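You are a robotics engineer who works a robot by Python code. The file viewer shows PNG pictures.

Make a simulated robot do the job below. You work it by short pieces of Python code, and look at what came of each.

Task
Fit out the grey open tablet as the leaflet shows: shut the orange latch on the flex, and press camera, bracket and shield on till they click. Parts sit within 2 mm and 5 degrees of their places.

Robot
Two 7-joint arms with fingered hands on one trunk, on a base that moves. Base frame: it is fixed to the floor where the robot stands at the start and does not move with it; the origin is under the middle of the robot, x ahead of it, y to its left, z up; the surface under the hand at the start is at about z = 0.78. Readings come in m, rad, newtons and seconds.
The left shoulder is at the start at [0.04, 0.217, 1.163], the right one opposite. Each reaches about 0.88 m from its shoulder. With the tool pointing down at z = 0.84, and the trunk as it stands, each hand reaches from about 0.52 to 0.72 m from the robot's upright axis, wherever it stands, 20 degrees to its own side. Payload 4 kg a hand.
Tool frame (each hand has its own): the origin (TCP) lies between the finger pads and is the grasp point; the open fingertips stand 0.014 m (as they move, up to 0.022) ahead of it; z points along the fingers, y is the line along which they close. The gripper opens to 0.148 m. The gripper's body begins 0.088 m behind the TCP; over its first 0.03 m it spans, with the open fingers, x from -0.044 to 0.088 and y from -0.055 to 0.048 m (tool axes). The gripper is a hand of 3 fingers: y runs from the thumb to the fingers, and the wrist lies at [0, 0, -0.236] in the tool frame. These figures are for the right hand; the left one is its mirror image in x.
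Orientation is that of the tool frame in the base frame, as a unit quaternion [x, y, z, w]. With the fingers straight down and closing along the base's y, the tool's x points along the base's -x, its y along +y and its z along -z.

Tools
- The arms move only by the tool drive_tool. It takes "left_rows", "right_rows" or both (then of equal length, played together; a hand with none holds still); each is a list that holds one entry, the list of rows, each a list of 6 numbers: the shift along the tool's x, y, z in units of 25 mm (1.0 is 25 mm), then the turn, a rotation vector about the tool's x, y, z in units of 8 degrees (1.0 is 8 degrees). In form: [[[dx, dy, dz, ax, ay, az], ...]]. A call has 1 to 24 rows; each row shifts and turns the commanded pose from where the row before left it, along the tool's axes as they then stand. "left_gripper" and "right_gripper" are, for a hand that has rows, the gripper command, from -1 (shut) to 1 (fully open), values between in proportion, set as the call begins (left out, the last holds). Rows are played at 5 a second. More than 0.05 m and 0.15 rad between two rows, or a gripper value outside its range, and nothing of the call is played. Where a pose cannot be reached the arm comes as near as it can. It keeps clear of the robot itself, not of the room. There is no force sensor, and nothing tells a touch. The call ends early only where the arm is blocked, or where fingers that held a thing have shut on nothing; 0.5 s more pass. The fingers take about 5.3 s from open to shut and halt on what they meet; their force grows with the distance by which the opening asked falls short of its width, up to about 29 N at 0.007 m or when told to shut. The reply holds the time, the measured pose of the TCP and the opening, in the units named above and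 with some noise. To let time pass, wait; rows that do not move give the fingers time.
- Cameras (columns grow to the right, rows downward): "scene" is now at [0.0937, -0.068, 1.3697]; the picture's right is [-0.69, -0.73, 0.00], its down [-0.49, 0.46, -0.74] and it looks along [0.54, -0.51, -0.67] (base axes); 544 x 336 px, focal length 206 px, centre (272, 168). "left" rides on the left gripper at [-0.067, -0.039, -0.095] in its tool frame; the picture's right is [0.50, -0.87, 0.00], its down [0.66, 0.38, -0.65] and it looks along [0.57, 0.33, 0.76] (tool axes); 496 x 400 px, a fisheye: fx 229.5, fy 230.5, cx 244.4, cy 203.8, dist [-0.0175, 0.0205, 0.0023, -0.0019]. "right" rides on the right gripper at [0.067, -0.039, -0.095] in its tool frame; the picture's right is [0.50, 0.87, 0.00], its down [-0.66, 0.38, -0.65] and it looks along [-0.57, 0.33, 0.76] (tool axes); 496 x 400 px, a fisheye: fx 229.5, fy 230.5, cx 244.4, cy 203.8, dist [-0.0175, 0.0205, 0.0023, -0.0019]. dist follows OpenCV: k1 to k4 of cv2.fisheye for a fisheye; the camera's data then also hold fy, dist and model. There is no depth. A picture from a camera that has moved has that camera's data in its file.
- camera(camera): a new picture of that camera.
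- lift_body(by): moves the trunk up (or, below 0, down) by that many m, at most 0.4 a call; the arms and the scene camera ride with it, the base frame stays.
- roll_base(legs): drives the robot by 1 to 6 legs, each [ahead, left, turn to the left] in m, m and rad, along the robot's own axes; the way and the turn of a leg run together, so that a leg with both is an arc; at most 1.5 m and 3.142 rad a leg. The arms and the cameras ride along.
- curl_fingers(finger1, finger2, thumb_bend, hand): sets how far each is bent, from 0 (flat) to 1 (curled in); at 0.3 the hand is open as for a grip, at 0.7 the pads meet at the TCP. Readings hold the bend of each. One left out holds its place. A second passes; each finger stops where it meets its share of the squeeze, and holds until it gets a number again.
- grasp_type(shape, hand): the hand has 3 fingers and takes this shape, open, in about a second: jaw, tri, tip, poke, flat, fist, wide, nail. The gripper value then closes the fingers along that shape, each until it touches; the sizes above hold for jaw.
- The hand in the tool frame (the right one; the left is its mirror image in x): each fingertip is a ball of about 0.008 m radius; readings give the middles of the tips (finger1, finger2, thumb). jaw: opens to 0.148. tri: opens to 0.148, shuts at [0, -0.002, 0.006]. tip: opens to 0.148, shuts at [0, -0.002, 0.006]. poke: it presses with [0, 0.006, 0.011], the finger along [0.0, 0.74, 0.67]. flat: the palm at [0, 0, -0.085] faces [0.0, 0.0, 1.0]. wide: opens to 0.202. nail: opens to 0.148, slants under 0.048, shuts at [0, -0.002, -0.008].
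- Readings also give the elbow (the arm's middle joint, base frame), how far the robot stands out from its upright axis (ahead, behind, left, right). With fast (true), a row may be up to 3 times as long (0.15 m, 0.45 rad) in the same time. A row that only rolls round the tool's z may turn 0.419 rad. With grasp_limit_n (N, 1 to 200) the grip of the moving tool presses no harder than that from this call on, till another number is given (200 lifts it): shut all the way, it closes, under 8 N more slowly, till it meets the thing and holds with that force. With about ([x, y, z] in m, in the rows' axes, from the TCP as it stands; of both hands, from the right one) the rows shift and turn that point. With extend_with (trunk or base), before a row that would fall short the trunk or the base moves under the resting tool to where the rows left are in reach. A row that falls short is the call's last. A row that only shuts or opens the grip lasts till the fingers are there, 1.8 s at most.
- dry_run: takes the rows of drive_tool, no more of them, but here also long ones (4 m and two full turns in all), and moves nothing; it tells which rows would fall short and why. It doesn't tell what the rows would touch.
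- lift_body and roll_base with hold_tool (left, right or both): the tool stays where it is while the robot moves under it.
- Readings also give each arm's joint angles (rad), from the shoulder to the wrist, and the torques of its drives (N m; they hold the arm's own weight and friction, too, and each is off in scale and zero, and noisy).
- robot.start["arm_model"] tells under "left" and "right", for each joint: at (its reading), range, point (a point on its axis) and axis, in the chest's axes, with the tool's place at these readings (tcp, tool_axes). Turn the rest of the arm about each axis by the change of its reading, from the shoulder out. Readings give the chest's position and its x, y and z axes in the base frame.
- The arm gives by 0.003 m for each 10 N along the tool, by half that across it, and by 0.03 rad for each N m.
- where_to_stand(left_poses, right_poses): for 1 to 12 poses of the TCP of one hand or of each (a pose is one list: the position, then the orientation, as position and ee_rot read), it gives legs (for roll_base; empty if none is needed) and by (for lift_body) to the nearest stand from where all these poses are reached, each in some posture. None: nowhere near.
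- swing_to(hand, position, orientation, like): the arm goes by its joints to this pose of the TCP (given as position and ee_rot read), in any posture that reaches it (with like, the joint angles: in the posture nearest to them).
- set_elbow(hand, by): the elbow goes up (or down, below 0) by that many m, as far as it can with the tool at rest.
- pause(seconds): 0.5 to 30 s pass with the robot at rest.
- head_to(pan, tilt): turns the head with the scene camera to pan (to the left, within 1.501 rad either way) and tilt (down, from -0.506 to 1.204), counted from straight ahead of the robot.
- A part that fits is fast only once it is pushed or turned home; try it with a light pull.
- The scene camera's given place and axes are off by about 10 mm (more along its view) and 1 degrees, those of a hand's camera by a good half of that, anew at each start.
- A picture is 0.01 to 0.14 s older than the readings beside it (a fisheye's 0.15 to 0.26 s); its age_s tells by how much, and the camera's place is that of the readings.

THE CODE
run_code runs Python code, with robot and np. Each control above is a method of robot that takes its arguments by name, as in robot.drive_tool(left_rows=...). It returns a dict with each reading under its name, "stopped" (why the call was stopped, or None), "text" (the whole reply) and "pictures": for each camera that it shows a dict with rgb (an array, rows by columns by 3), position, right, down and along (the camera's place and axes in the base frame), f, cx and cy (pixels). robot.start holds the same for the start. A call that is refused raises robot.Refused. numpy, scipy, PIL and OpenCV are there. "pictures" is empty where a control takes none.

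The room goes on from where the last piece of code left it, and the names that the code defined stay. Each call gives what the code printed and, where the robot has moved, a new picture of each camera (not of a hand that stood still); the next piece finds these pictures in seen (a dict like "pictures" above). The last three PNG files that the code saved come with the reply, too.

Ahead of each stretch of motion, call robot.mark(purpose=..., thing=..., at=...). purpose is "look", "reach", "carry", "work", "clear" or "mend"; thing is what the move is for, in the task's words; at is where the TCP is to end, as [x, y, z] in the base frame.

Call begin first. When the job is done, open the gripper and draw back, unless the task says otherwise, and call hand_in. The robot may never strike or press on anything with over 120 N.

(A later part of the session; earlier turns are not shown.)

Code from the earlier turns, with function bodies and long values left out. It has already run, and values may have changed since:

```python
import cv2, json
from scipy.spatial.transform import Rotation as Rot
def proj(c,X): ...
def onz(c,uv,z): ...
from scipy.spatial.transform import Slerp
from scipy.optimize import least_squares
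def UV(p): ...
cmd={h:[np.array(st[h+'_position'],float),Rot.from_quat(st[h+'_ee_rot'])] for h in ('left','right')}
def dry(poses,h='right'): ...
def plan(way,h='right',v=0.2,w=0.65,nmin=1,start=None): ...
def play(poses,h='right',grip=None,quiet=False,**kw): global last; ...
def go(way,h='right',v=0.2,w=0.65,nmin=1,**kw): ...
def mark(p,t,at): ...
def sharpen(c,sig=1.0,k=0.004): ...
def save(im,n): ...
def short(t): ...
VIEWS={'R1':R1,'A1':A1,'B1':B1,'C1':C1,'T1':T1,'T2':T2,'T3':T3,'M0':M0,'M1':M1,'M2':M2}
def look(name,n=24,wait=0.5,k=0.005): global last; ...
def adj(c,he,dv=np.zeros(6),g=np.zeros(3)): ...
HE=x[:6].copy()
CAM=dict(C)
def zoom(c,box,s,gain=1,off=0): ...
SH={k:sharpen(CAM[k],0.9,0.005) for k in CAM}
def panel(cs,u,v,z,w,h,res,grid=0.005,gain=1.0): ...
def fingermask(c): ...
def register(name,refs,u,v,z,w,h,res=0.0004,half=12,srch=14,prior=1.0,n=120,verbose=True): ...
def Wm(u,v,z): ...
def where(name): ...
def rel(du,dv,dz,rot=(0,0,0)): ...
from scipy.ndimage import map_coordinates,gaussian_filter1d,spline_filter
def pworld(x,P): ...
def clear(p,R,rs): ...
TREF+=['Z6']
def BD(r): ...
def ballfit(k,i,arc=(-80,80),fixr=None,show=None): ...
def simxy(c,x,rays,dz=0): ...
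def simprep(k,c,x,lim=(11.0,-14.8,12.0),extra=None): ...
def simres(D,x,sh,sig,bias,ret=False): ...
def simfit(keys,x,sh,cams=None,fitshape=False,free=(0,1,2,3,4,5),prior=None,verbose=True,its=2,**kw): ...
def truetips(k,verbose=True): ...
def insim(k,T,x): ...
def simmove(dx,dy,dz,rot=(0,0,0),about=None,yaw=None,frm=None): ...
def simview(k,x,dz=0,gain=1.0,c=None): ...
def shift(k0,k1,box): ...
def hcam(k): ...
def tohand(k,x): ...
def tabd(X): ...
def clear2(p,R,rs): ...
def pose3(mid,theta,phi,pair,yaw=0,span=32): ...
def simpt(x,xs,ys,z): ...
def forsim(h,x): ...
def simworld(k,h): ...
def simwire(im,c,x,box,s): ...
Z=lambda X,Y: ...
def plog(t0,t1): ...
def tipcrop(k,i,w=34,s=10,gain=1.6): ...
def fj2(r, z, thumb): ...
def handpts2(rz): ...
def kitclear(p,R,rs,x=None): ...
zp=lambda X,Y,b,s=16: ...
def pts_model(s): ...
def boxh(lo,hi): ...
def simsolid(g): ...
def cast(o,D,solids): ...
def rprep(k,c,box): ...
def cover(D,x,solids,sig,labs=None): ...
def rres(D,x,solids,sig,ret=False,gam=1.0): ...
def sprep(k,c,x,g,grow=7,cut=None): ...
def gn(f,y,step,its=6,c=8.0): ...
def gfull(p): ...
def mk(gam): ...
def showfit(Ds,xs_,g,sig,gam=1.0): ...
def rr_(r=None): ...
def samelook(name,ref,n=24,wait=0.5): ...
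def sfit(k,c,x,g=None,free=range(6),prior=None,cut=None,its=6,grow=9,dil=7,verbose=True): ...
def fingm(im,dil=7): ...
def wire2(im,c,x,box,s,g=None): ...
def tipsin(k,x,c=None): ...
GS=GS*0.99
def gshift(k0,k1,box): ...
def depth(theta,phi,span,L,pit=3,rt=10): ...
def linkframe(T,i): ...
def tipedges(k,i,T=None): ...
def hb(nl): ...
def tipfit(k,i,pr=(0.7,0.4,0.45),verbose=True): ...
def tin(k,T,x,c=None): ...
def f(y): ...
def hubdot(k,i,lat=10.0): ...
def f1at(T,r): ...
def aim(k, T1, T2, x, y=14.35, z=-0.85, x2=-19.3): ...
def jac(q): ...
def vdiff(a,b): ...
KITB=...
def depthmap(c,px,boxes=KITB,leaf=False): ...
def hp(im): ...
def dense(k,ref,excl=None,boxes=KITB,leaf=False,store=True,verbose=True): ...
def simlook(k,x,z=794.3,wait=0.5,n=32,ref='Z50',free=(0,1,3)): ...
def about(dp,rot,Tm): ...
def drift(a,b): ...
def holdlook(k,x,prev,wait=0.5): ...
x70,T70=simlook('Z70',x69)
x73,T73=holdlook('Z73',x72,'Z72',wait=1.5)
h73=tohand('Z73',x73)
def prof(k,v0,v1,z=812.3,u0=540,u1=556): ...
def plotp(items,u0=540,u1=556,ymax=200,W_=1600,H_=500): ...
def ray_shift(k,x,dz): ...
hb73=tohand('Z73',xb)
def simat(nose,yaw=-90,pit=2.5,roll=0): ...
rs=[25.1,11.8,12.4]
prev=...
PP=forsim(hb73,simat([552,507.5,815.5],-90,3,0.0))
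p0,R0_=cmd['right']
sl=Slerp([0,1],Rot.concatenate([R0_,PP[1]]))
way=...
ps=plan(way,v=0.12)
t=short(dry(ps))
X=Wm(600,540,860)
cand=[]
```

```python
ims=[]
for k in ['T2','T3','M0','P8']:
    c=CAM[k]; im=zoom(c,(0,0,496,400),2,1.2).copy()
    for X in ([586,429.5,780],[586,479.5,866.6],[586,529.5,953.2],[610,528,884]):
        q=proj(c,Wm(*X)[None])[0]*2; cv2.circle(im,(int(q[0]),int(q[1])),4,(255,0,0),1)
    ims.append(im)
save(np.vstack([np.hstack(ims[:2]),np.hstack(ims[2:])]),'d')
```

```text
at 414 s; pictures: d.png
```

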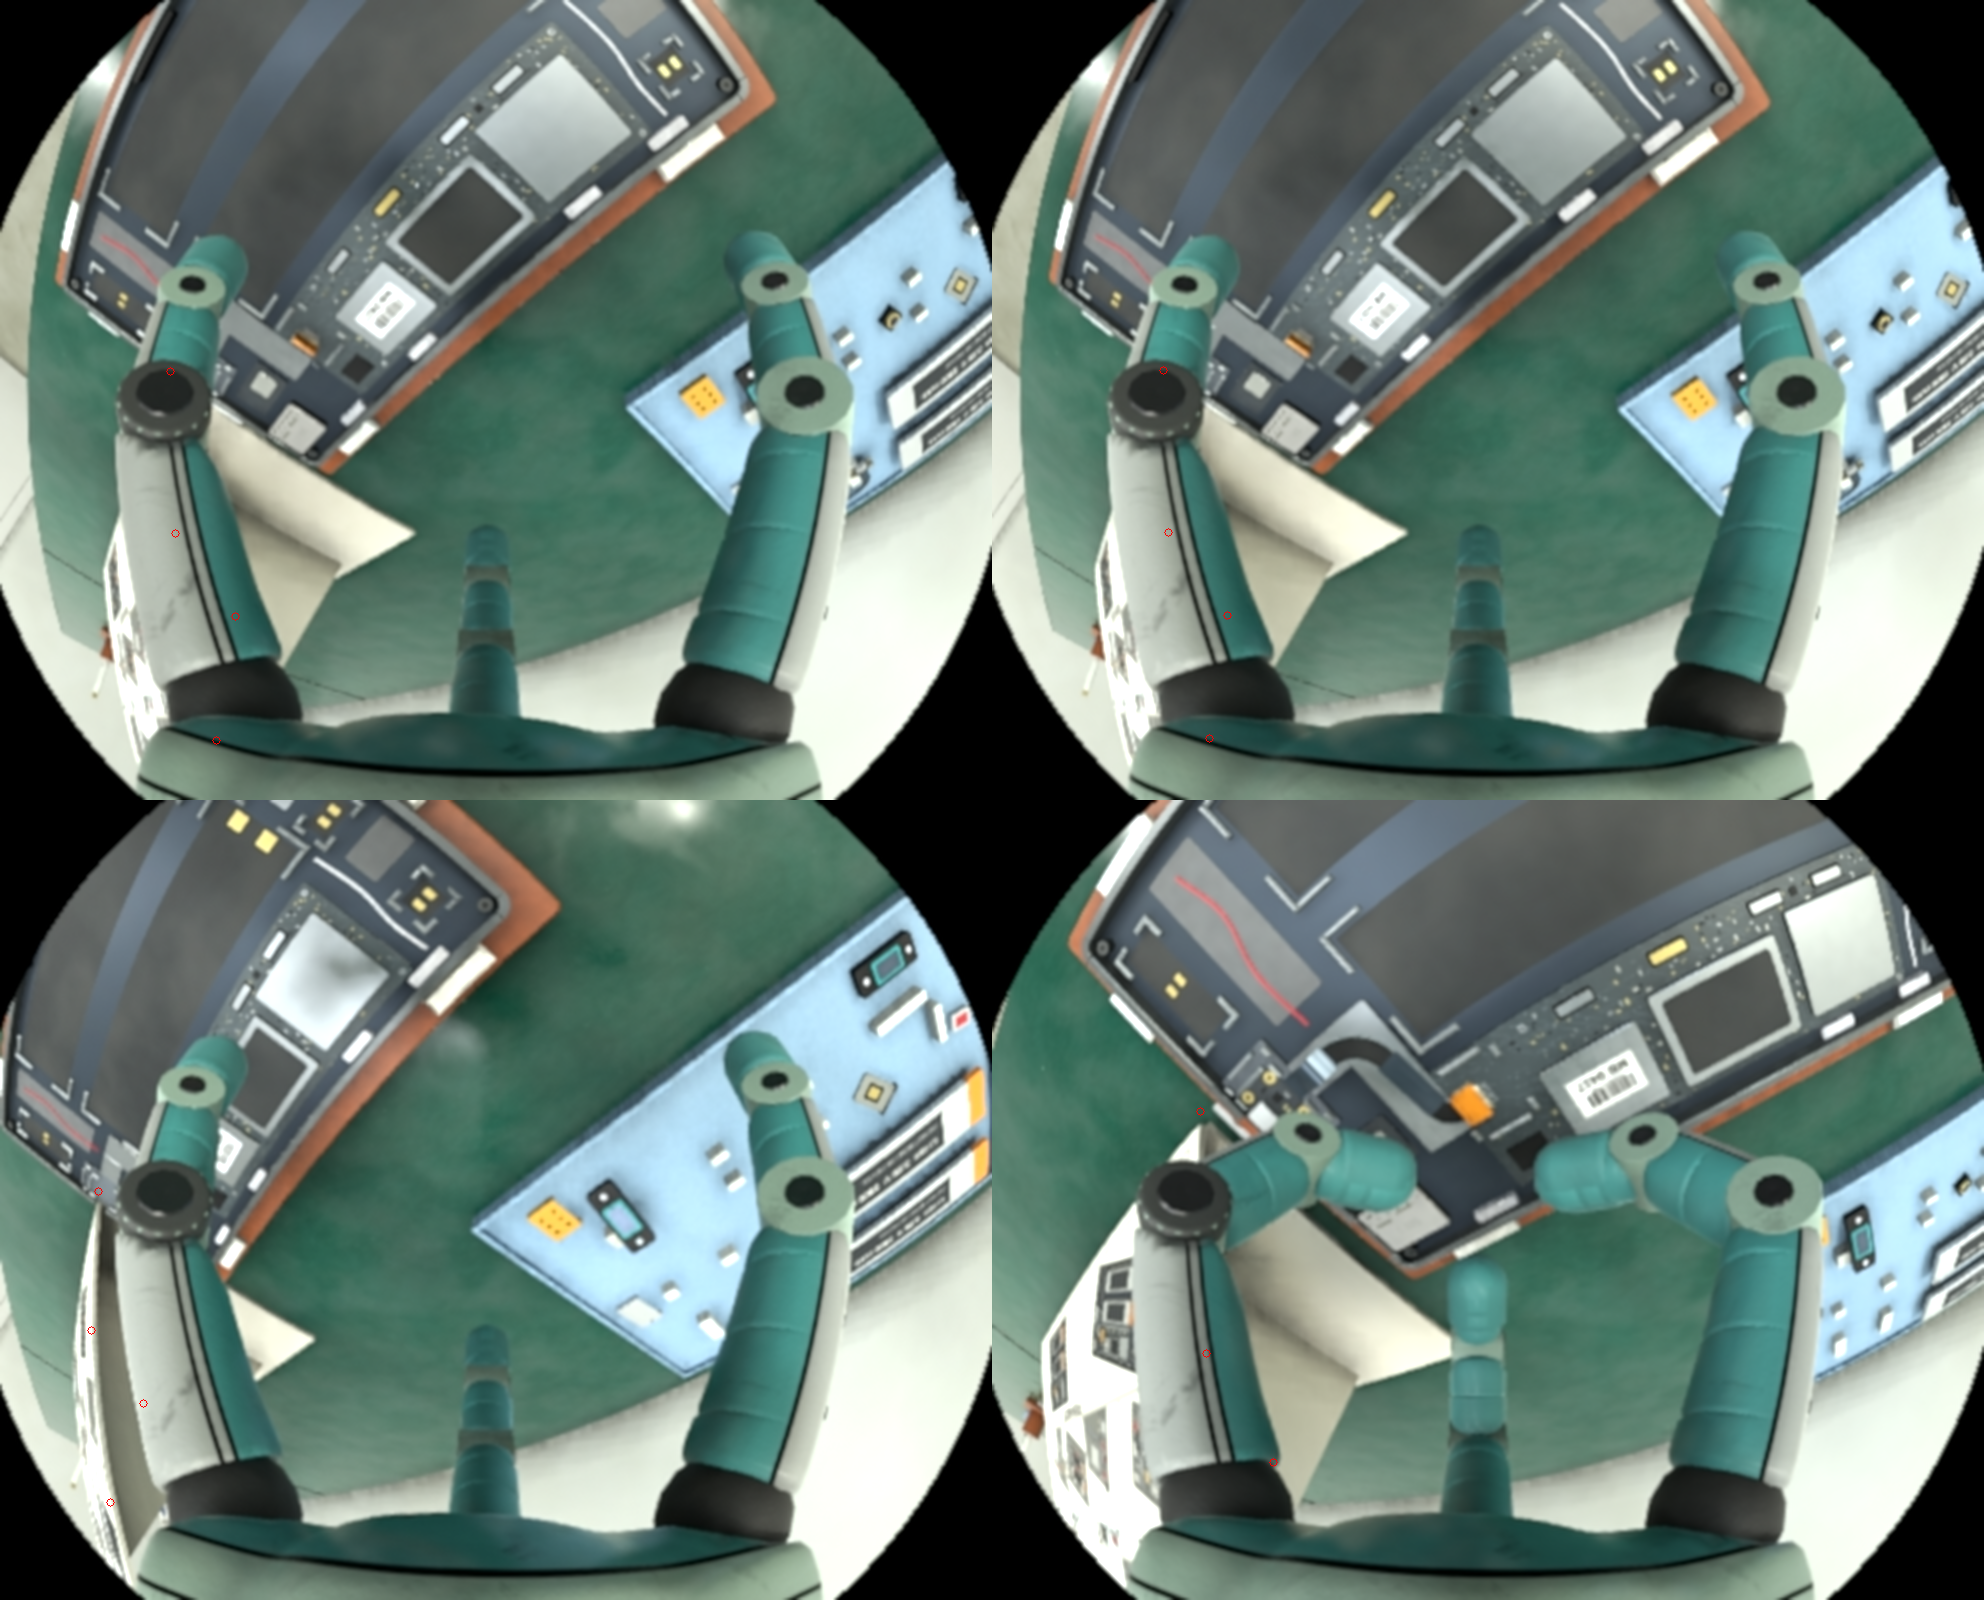

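```python
g1=UV(onz(CAM['T2'],np.array([[168,286.],[207,266.5]]),0.782))*1000; g2=UV(onz(CAM['P8'],np.array([[182,291.]]),0.782))*1000; print(g1.round(0),g2.round(0))
assert g1[0,0]>640 and g2[0,0]>640
PP=forsim(hb73,simat([550.5,508,815.0],-90,3,0.0))
way=[(Wm(188,686,818),sl(0.03)),(Wm(230,678,826),sl(0.15)),(Wm(420,622,830),sl(0.65)),(Wm(543,568,837),sl(0.95)),(PP[0]+Wm(-2,14,8),PP[1]),PP]
mark('carry','SIM tray',forsim(hb73,simat([541,507,809.3],-90,3,0))[0])
ps=plan(way,v=0.105); print(len(ps),[min(clear2(p,R,rs)[i] for p,R in ps) for i in (0,2,4)])
play(ps)
look('Z74',48,0.6); rr_()
CAM['Z74']=adj(VIEWS['Z74'],HE); SH['Z74']=sharpen(CAM['Z74'],0.9,0.004); drift('Z73','Z74')
box=(225,150,365,280); save(np.hstack([zoom(SH['Z74'],box,6,1.4,10),cv2.resize(VIEWS['Z74']['rgbf'].clip(0,255).astype(np.uint8),(967,780))]),'b')
```

```text
[[695. 618. 782.]
 [593. 626. 782.]] [[686. 620. 782.]]
22 [np.float64(7.5), np.float64(9.7), np.float64(8.6)]
t 419.7 cmd [0.5756 0.5166 0.8266] err mm [-0.6 -1.7 -2. ] deg [ 0.   -0.2  -0.37] open 0.0179 q [0.419, 1.983, -2.382, 1.599, -0.248, 0.031, 0.735]
Z74 meas [-0.6 -1.7 -2.   0.  -3.4 -6.4] cam [-1.6 -0.8 -0.1  1.8 -0.5 -3.7] open 0.0179
420.3 r [24.6 10.8 12.4] span 30.3 [[20.7, 13.3, 6.9], [-8.8, 6.3, 5.8], [-0.6, -12.4, 6.1]] [0.6, 0.68, 0.68] None 
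Z73 Z74 card [-0.12 -0.23] f2 [1.03 0.75] f1 hub [-0.67  0.74]
at 420 s; pictures: scene, right, b.png
```

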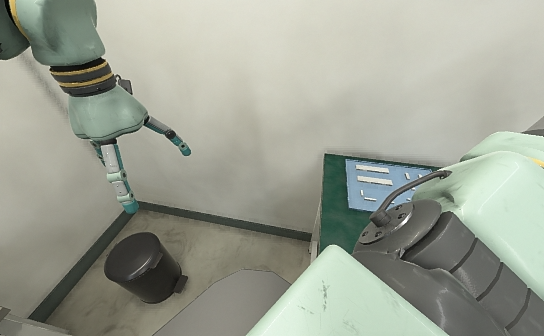

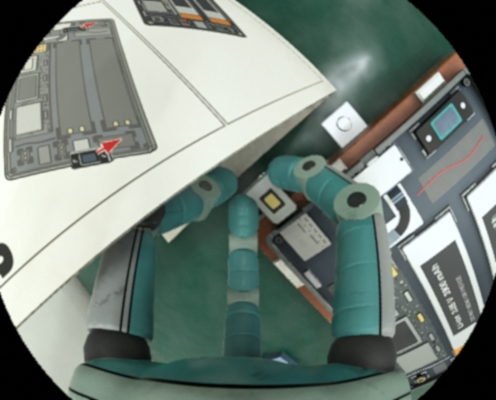

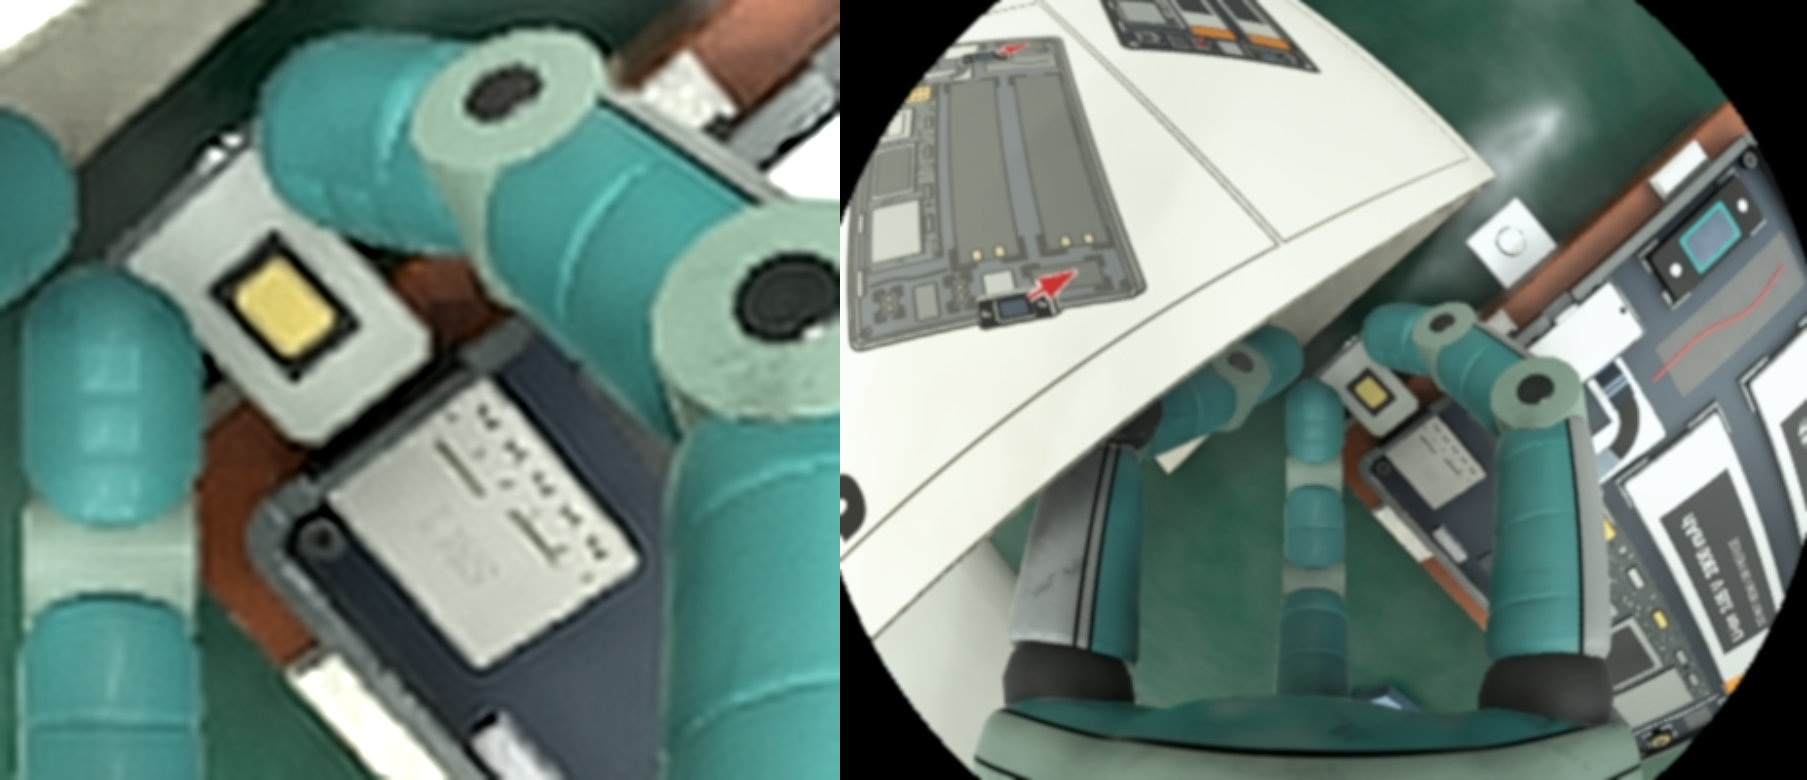

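```python
def slotmask(k):
    c=adj(VIEWS[k],HE); m=fingermask(VIEWS[k]).copy(); yy,xx=np.mgrid[0:400,0:496]
    X,t,lab=depthmap(c,np.c_[xx.ravel(),yy.ravel()].astype(float),KITB,True); X=X.reshape(400,496,3)
    m[X[...,0]>583]=0
    q=proj(hcam('Z73'),pworld(hb73,[[i*11,j,l] for i in(-1,1) for j in(-13.5,16) for l in (-3,1.5)])); cv2.fillConvexPoly(m,cv2.convexHull(q.round().astype(np.int32)),0)
    return m
m=slotmask('Z74'); print(m.dtype,m.max()); VIEWS['Z74']['mask']=m
res_=[]
for half,rs_,refs in [(11,0.0003,TREF),(14,0.00025,TREF),(9,0.0003,TREF),(11,0.0003,['Z5','Z6','Y5','W8','V9','S7','K14','K12']),(11,0.0003,['T1','P2','P4','P8','Q10','Q16','A1']),(12,0.0003,TREF)]:
    e=register('Z74',refs,0.50,0.45,0.8095,0.15,0.2,res=rs_,half=half,srch=12,n=250); res_.append(e)
where('Z74')
x74,D=sfit('Z74',CAM['Z74'],simworld('Z74',h73)); print(tohand('Z74',x74).round(2),h73.round(2))
save(panel(['Z74','Z6','Z5'],0.54,0.505,0.812,0.06,0.06,0.0001,0.005,1.3),'c')
```

```text
uint8 1
Z74 n 37 med px 0.25 corr [-0.3 -0.9  0.1  1.2  1.5  1. ] vs cmd [-1.4 -2.2 -1.   2.1 -0.5 -4.1]
Z74 n 36 med px 0.24 corr [-0.4 -0.9  0.   1.6  1.9  1.7] vs cmd [-1.5 -2.2 -1.   2.5 -0.  -3.3]
Z74 n 52 med px 0.24 corr [-0.3 -0.9  0.   1.2  2.5  1.2] vs cmd [-1.4 -2.2 -1.   2.1  0.5 -3.8]
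Z74 n 37 med px 0.21 corr [-0.4 -0.8  0.   2.4  2.1  1.7] vs cmd [-1.5 -2.1 -1.   3.3  0.1 -3.3]
Z74 n 16 med px 0.22 corr [ 0.1 -1.   0.6  0.1  0.5 -0.5] vs cmd [-1.  -2.2 -0.5  1.  -1.4 -5.5]
Z74 n 36 med px 0.25 corr [-0.4 -0.9  0.   1.4  1.5  1.2] vs cmd [-1.5 -2.2 -1.   2.3 -0.5 -3.9]
Z74 TCP [574.1 514.4 825.5] psi 103.9 z [ 0.457 -0.047 -0.888] tips [[20.7, 13.3, 6.9], [-8.8, 6.3, 5.8], [-0.6, -12.4, 6.1]] tq [-5.93, 18.22, -2.78, -1.91, -0.1, -0.27, -0.05]
Z74 sim [561.41 505.52 816.56 -89.77   3.49  -0.5 ] sd [0.02 0.03 0.08 0.13 0.29 0.32] rms 5.06
[  5.16 -16.92  -2.67 -11.4  -23.42   2.43] [  4.96 -17.05  -2.93 -11.87 -23.9    2.84]
at 420 s; pictures: c.png
```

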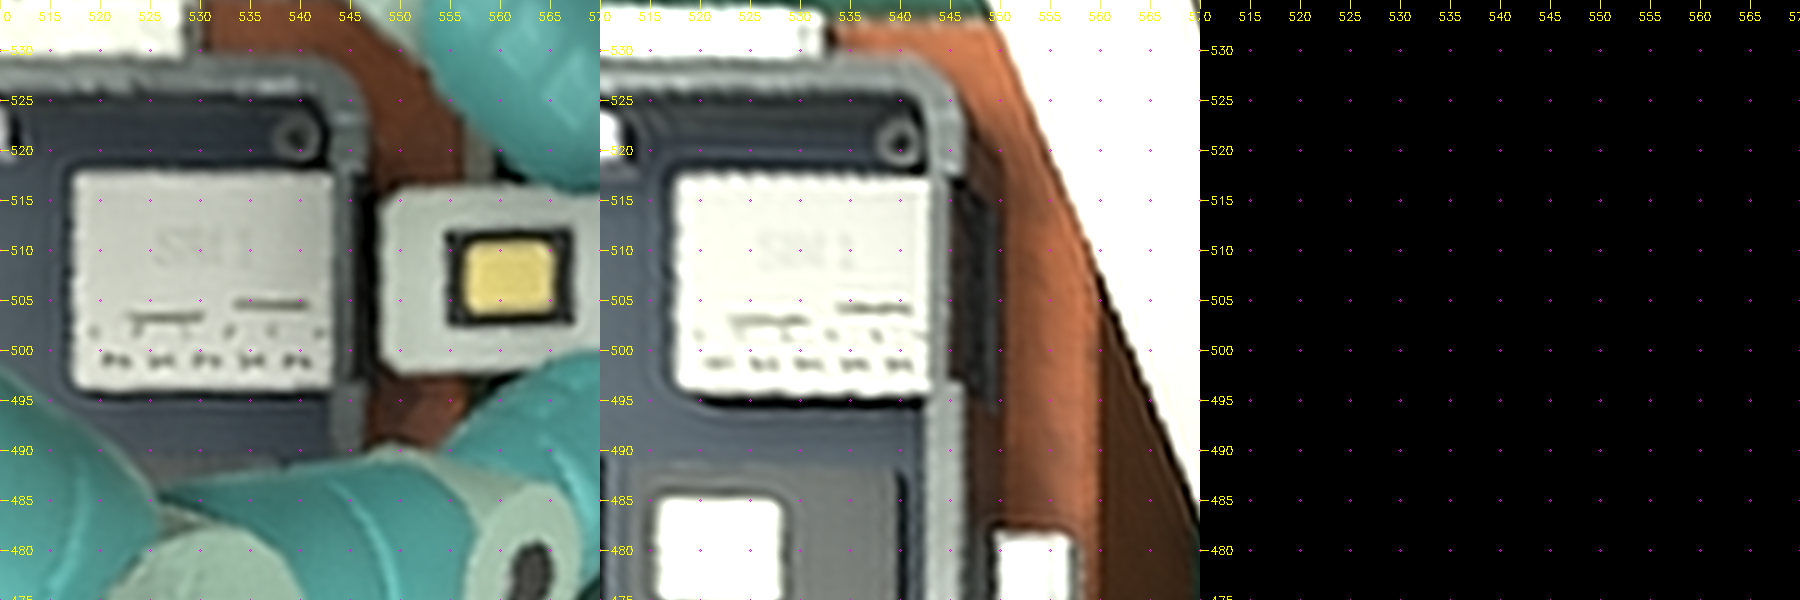

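```python
import time
def sfit2(k,x,gam=1.0,sig=1.0,edge=False,its=5,c=None,cut=None):
    c=c or CAM[k]; x=np.array(x,float)
    def shape(e):
        g=np.array(GS,float).copy(); g[[0,1,7,8]]+=e[0]; g[[9,10]]-=e[1]; g[[11,12]]+=e[1]; return g
    y=np.r_[x,[0,0]] if edge else x
    for rep in range(2):
        D=sprep(k,c,y[:6],GS,9,cut)
        f=lambda y:rres(D,y[:6],simsolid(shape(y[6:] if edge else [0,0])),sig,gam=gam)
        y,sd,rms=gn(f,y,np.array([.1,.1,.1,.5,.5,.5,.05,.05])[:len(y)],its=its)
    return y,sd,rms
t0=time.time()
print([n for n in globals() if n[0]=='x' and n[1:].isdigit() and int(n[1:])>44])
for gam,sig in [(1,1.0),(1,0.85),(1.5,0.9),(2.2,0.85)]:
    for k,x in [('Z70',x70),('Z73',x73),('Z74',x74)]:
        y,sd,rms=sfit2(k,x,gam,sig,its=3); print(gam,sig,k,y.round(2),round(rms,2),tohand(k,y).round(2))
print(time.time()-t0)
```

```text
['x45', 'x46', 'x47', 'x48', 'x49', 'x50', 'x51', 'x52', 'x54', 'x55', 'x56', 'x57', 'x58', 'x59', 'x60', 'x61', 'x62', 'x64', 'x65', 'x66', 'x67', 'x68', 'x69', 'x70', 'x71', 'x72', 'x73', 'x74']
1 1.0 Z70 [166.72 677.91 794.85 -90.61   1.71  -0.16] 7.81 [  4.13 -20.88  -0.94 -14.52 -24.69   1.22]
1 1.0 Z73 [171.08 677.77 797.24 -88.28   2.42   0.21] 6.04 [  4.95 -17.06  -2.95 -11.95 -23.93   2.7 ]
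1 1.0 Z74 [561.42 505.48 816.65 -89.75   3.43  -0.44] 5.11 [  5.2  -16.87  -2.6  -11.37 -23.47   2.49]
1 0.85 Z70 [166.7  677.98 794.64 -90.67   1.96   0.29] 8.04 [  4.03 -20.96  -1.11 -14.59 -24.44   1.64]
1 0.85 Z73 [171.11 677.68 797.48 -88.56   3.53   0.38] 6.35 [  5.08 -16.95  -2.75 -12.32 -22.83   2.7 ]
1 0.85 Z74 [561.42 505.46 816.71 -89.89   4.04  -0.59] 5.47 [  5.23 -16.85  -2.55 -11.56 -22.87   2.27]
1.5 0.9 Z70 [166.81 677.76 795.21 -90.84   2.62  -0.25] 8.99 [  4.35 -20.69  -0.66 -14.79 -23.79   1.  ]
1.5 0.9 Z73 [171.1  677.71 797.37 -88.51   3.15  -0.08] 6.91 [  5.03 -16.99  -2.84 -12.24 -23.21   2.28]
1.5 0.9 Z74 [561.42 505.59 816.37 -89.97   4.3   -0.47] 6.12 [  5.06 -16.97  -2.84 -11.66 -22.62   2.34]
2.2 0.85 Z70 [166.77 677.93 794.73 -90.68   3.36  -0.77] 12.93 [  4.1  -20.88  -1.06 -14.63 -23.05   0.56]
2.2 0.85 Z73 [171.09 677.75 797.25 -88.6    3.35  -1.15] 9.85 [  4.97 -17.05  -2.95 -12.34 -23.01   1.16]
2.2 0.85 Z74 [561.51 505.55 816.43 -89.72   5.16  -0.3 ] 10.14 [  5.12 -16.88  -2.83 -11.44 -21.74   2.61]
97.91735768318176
at 420 s; pictures: none, as the robot has not moved
```

```python
h74=tohand('Z74',ray_shift('Z74',x74,815.95-x74[2])); print(h74.round(2))
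NOSE=(0,-12.55,-1.035)
def noseof(k,h=None): return UV(pworld(simworld(k,h74 if h is None else h),[NOSE]))[0]*1000
def cardshift(k0,k1,h=None):
    h=h74 if h is None else h
    gx,gy=np.meshgrid(np.arange(-6.2,6.3,.25),np.arange(-8,7.6,.25)); P=np.c_[gx.ravel(),gy.ravel(),0*gx.ravel()]; P=P[~((P[:,0]>3.2)&(P[:,1]>0))]
    c=hcam('Z74'); S=lambda k,P:(lambda q:map_coordinates(CAM[k]['rgbf'][...,:2].mean(-1).astype(float),[q[:,1],q[:,0]],order=3))(proj(c,pworld(h,P)))
    a=S(k0,P); 
    def f(d):
        an=np.radians(d[2]); Q=P.copy(); Q[:,0]=P[:,0]*np.cos(an)-P[:,1]*np.sin(an)+d[0]; Q[:,1]=P[:,0]*np.sin(an)+P[:,1]*np.cos(an)+d[1]
        b=S(k1,Q); A=np.c_[b,b*P[:,0],b*P[:,1],np.ones(len(b))]; return A@np.linalg.lstsq(A,a,rcond=None)[0]-a
    return least_squares(f,[.01,.01,.01]).x.round(2)
def slotlook(k,prev,wait=0.5,n=32):
    look(k,n,wait); rr_(); dense(k,'Z74',None,KITB,True)
    print('nose',noseof(k).round(2),simworld(k,h74)[3:].round(2),'card vs Z74',cardshift('Z74',k),'vs prev',cardshift(prev,k),'f2',gshift('Z74',k,(233,203,253,232)),'f1',gshift('Z74',k,(274,160,296,186)),hubdot(k,0))
    save(panel([prev,k],0.553,0.507,0.8104,0.05,0.046,0.00006,0.005,1.4),'c')
CAM['Z74']['mask']=VIEWS['Z74']['mask']
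n0=noseof('Z74'); print(n0.round(2),hubdot('Z74',0)); d=np.array([546.6,507.25,809.4])-n0
go([rel(d[0]*0.5,d[1],d[2]*0.8),rel(*d)],v=0.012)
slotlook('Z75','Z74')
```

```text
[  4.83 -17.19  -3.18 -11.4  -23.42   2.43]
[548.88 505.69 814.15] [ 40.67  -0.64  51.88 -43.42]
t 421.3 cmd [0.5733 0.5181 0.8218] err mm [-1.3 -2.2 -2.4] deg [ 0.   -0.2  -0.37] open 0.0179 q [0.414, 1.967, -2.379, 1.595, -0.239, 0.024, 0.742]
Z75 meas [-1.3 -2.2 -2.5  0.  -3.4 -6.4] cam [-1.5 -2.  -1.1  2.3 -0.9 -6.3] open 0.0179
421.8 r [24.6 10.8 12.4] span 30.3 [[20.7, 13.3, 6.9], [-8.8, 6.3, 5.8], [-0.6, -12.4, 6.1]] [0.6, 0.68, 0.68] None 
Z75 vs Z74 [-2.36  2.12 -5.3  -0.54 -0.69  0.34] sd [0.02 0.03 0.05] n 27422 TCP [571.71 516.51 820.25] vs cmd [-1.6 -1.6 -1.6  1.7 -1.2 -3.5]
nose [546.53 507.8  808.85] [-89.75   3.52  -0.53] card vs Z74 [ 0. -0. -0.] vs prev [ 0. -0. -0.] f2 [-0.21 -0.02] f1 [ 0.02 -0.06] [ 40.99  -0.93  51.75 -43.53]
at 422 s; pictures: scene, right, c.png
```

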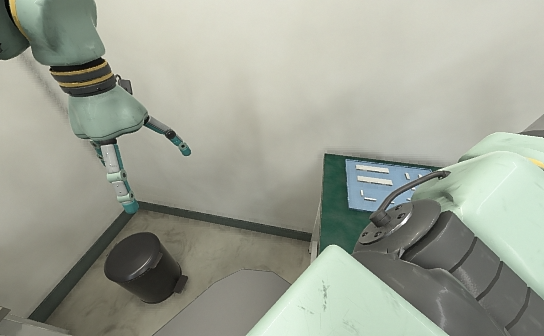

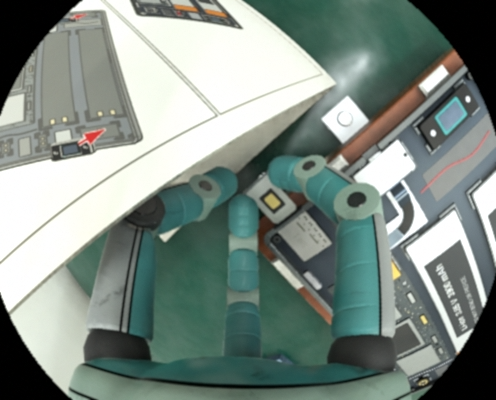

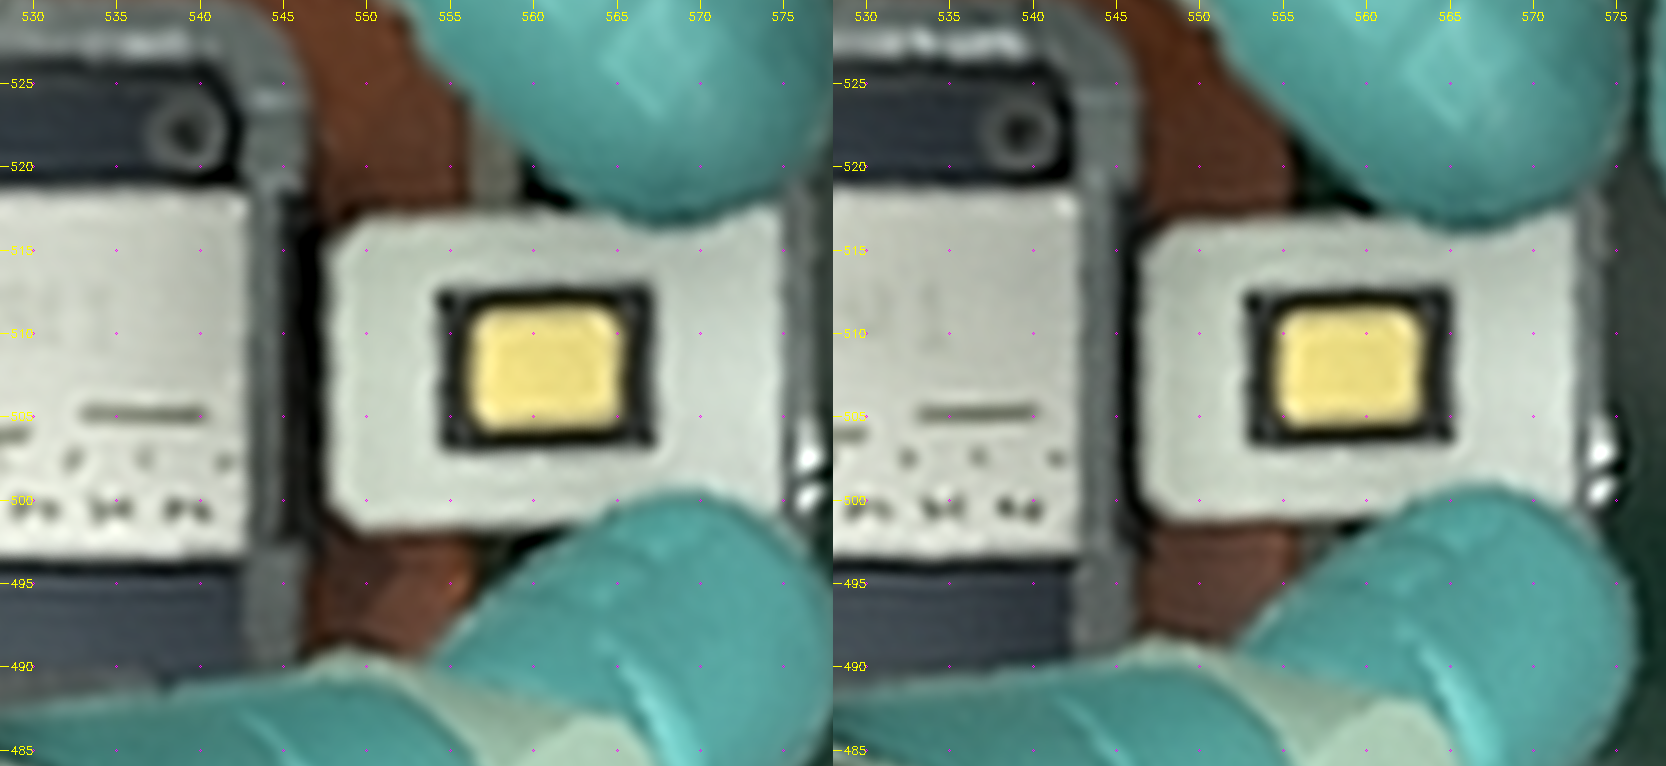

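```python
go([rel(-1.7,-0.45,0.4)],v=0.004,nmin=2)
slotlook('Z76','Z75')
```

```text
t 422.6 cmd [0.5716 0.5177 0.8222] err mm [-2.1 -1.5 -1.7] deg [ 0.   -0.2  -0.37] open 0.0179 q [0.405, 1.967, -2.372, 1.604, -0.237, 0.017, 0.745]
Z76 meas [-2.2 -1.5 -1.8  0.  -3.4 -6.4] cam [-1.2 -0.5 -1.1  1.7 -0.7 -5.6] open 0.0179
423.1 r [24.6 10.8 12.4] span 30.3 [[20.7, 13.3, 6.9], [-8.8, 6.3, 5.8], [-0.6, -12.4, 6.1]] [0.6, 0.68, 0.68] None 
Z76 vs Z74 [-3.82  1.42 -4.86 -0.19 -0.86  0.11] sd [0.02 0.03 0.05] n 27422 TCP [570.25 515.82 820.69] vs cmd [-1.3 -1.9 -1.5  2.1 -1.3 -3.7]
nose [545.07 507.11 809.27] [-89.76   3.53  -0.51] card vs Z74 [-0.07  0.12 -0.51] vs prev [-0.07  0.12 -0.51] f2 [-0.34 -0.28] f1 [ 0.03 -0.23] [ 40.62  -0.77  51.74 -43.53]
at 423 s; pictures: scene, c.png
```

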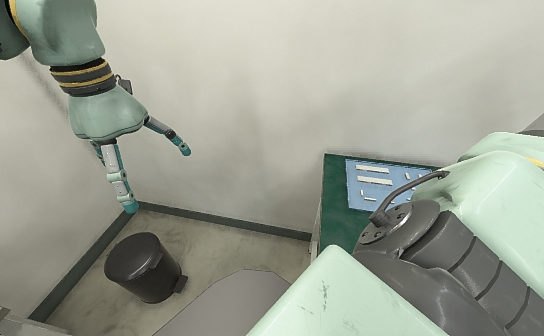

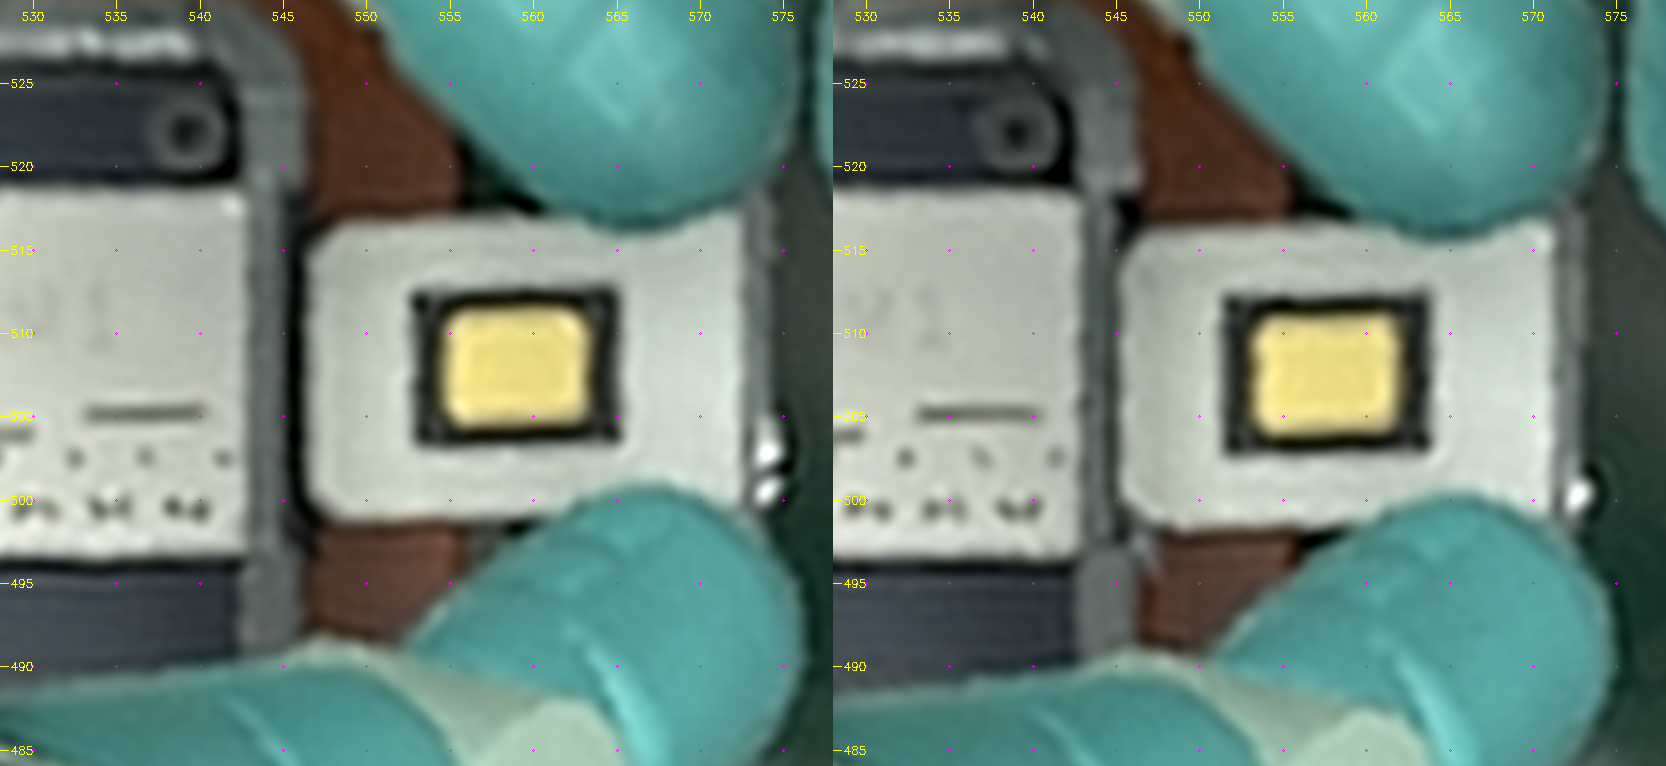

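```python
from scipy.special import erf
def cardaff(k0,k1,h=None,y0=-8):
    h=h74 if h is None else h
    gx,gy=np.meshgrid(np.arange(-6.2,6.3,.25),np.arange(y0,7.6,.25)); P=np.c_[gx.ravel(),gy.ravel(),0*gx.ravel()]; P=P[~((P[:,0]>3.2)&(P[:,1]>0))]
    c=hcam('Z74'); S=lambda k,P:(lambda q:map_coordinates(CAM[k]['rgbf'][...,:2].mean(-1).astype(float),[q[:,1],q[:,0]],order=3))(proj(c,pworld(h,P)))
    a=S(k0,P)
    def f(d):
        Q=P.copy(); Q[:,0]+=d[0]-np.radians(d[2])*P[:,1]; Q[:,1]+=d[1]+np.radians(d[3])*P[:,0]
        b=S(k1,Q); A=np.c_[b,b*P[:,0],b*P[:,1],np.ones(len(b))]; return A@np.linalg.lstsq(A,a,rcond=None)[0]-a
    return least_squares(f,[.01]*4).x.round(2)
print(cardaff('Z75','Z76'))
def stepfit(U,I,e0,sig=0.55,free_sig=True,slope=()):
    def A(p):
        e=p[:len(e0)]; s=p[-1] if free_sig else sig
        C=[np.ones(len(U))]+[0.5*(1+erf((U-a)/s/2**.5)) for a in e]
        return np.stack(C+[C[i+1]*(U-e[i]) for i in slope],1)
    f=lambda p:A(p)@np.linalg.lstsq(A(p),I,rcond=None)[0]-I
    s=least_squares(f,list(e0)+([sig] if free_sig else [])); co=np.linalg.lstsq(A(s.x),I,rcond=None)[0]
    return s.x.round(2),np.cumsum(co[:len(e0)+1]).round(0),s.fun.std().round(1)
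for v0,v1 in [(500,513),(500,506.5),(506.5,513)]:
    for k,e0 in [('Z74',[543.2,545,548.3]),('Z75',[543.2,545,546.8]),('Z76',[543.2,545.6])]:
        U,C,V=prof(k,v0,v1,812.3,541.8,e0[-1]+2.5); print(v0,v1,k,stepfit(U,C.mean(1),e0),stepfit(U,C.mean(1),e0,0.55,False))
save(np.vstack([plotp([prof(k,506,513,812.3,540,553)[:2]],540,553,ymax=200,H_=380) for k in ['Z74','Z75','Z76']]),'b')
for k in ['Z74','Z75','Z76']: print((UV(CAM[k]['position'])*1000).round(2))
```

```text
[-0.07  0.12 -0.48 -0.64]
500 513 Z74 (array([543.23, 545.51, 548.09,   0.63]), array([133.,  62.,   9., 144.]), np.float64(3.8)) (array([543.24, 545.41, 548.12]), array([131.,  64.,  13., 143.]), np.float64(4.0))
500 513 Z75 (array([543.14, 545.49, 546.85,   0.64]), array([133.,  70.,   1., 130.]), np.float64(3.8)) (array([543.15, 545.26, 546.96]), array([131.,  72.,  19., 130.]), np.float64(3.9))
500 513 Z76 (array([543.28, 545.76,   0.56]), array([126.,  58., 122.]), np.float64(4.5)) (array([543.28, 545.76]), array([126.,  58., 122.]), np.float64(4.5))
500 506.5 Z74 (array([543.23, 545.52, 548.11,   0.61]), array([136.,  58.,  13., 146.]), np.float64(2.4)) (array([543.23, 545.44, 548.12]), array([134.,  59.,  15., 146.]), np.float64(2.6))
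500 506.5 Z75 (array([543.13, 545.46, 546.86,   0.63]), array([136.,  71.,   3., 134.]), np.float64(2.5)) (array([543.13, 545.27, 546.95]), array([134.,  72.,  19., 133.]), np.float64(2.6))
500 506.5 Z76 (array([543.3 , 545.78,   0.54]), array([126.,  60., 126.]), np.float64(3.4)) (array([543.31, 545.77]), array([126.,  59., 126.]), np.float64(3.4))
506.5 513 Z74 (array([543.24, 545.51, 548.07,   0.66]), array([129.,  66.,   3., 142.]), np.float64(2.9)) (array([543.25, 545.38, 548.11]), array([127.,  68.,  10., 140.]), np.float64(3.4))
506.5 513 Z75 (array([543.16, 545.48, 546.87,   0.64]), array([131.,  69.,   3., 127.]), np.float64(3.6)) (array([543.17, 545.25, 546.98]), array([129.,  71.,  20., 126.]), np.float64(3.7))
506.5 513 Z76 (array([543.27, 545.73,   0.6 ]), array([127.,  55., 117.]), np.float64(3.6)) (array([543.26, 545.75]), array([126.,  57., 117.]), np.float64(3.7))
[574.06 458.85 938.27]
[571.64 461.03 933.  ]
[570.15 460.3  933.42]
at 423 s; pictures: b.png
```

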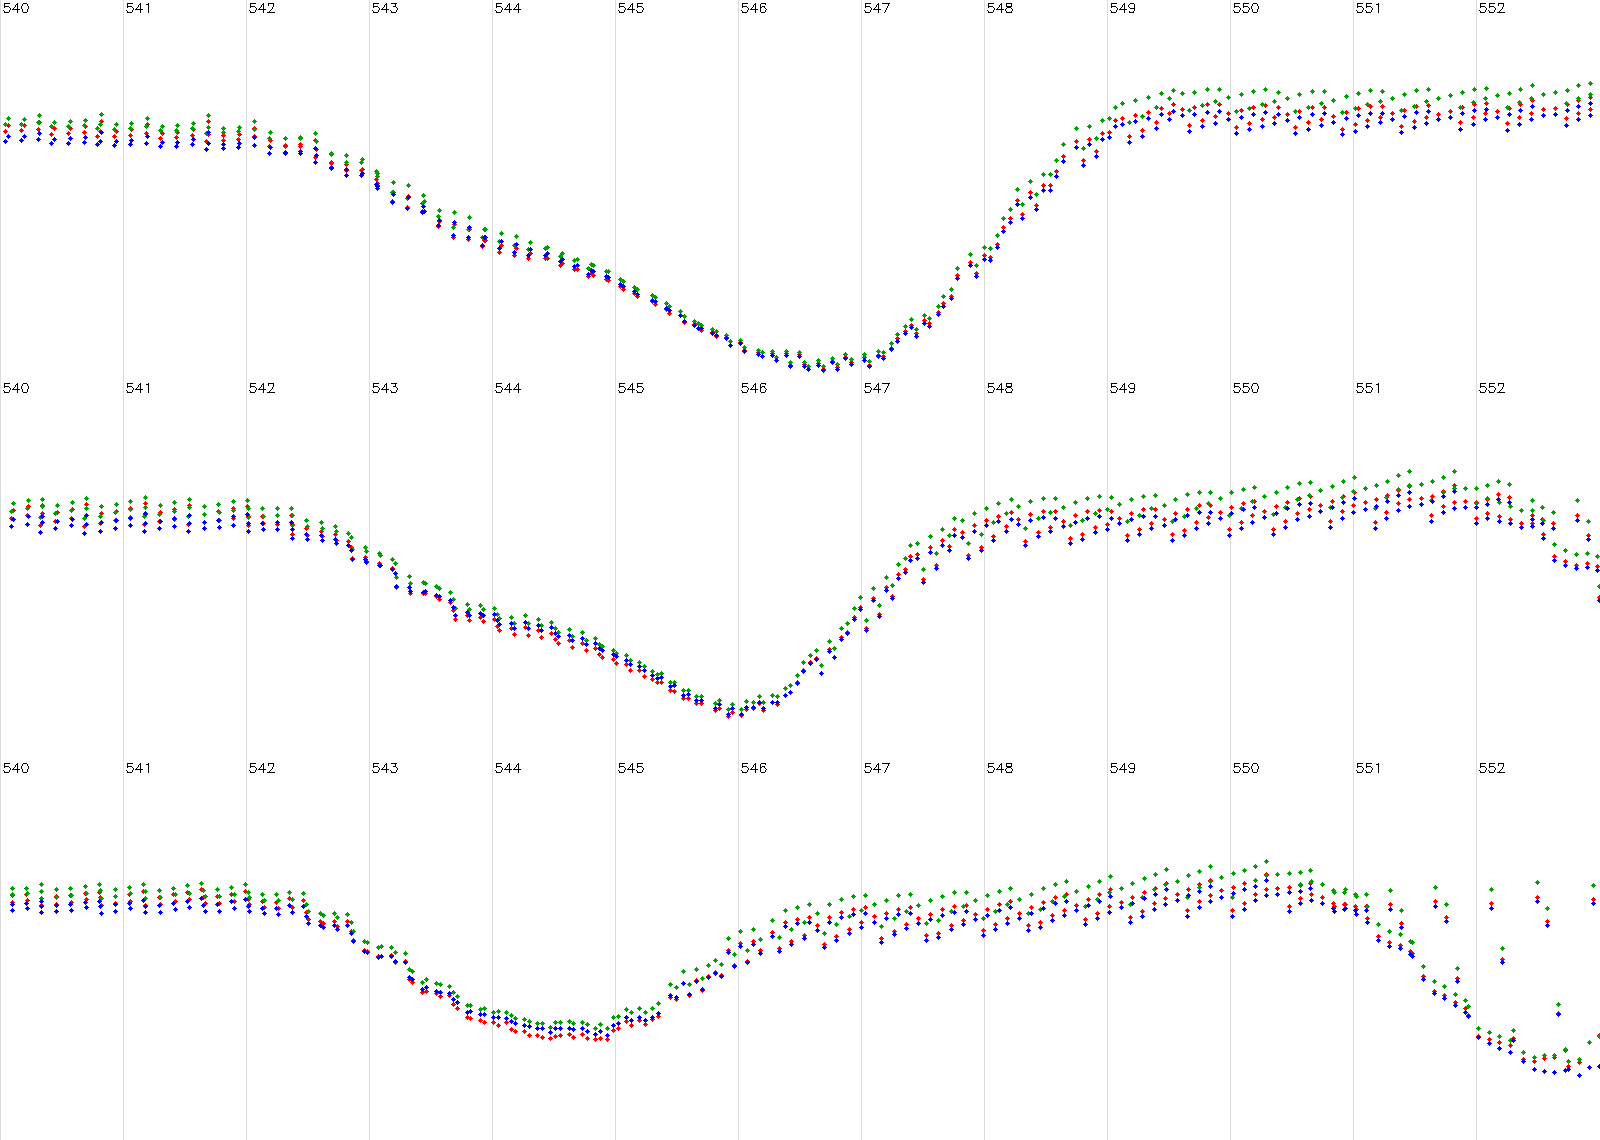

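```python
mark('work','SIM tray',cmd['right'][0]+Wm(-4.5,0,-0.8))
go([rel(-0.25,0.0,-0.65)],v=0.002,nmin=2)
slotlook('Z77','Z76'); print(cardaff('Z75','Z77'))
```

```text
t 423.5 cmd [0.5713 0.5177 0.8216] err mm [-2.1 -1.5 -1.3] deg [ 0.   -0.2  -0.37] open 0.0179 q [0.405, 1.967, -2.372, 1.604, -0.237, 0.017, 0.745]
Z77 meas [-2.1 -1.5 -1.3  0.  -3.4 -6.4] cam [-0.9 -0.5 -0.5  1.7 -0.6 -5.6] open 0.0179
424.0 r [24.6 10.8 12.4] span 30.3 [[20.7, 13.3, 6.9], [-8.8, 6.3, 5.8], [-0.6, -12.4, 6.1]] [0.6, 0.68, 0.68] None 
Z77 vs Z74 [-3.9   1.43 -4.96 -0.2  -0.7   0.28] sd [0.02 0.03 0.05] n 27422 TCP [570.17 515.82 820.59] vs cmd [-1.2 -1.9 -1.   2.1 -1.2 -3.6]
nose [544.99 507.11 809.17] [-89.75   3.53  -0.51] card vs Z74 [-0.1   0.2  -0.38] vs prev [-0.02  0.08  0.07] f2 [-0.32 -0.25] f1 [ 0.05 -0.22] [ 40.6   -0.73  51.74 -43.52]
[-0.1   0.2  -0.42 -0.28]
at 424 s; pictures: scene, c.png
```

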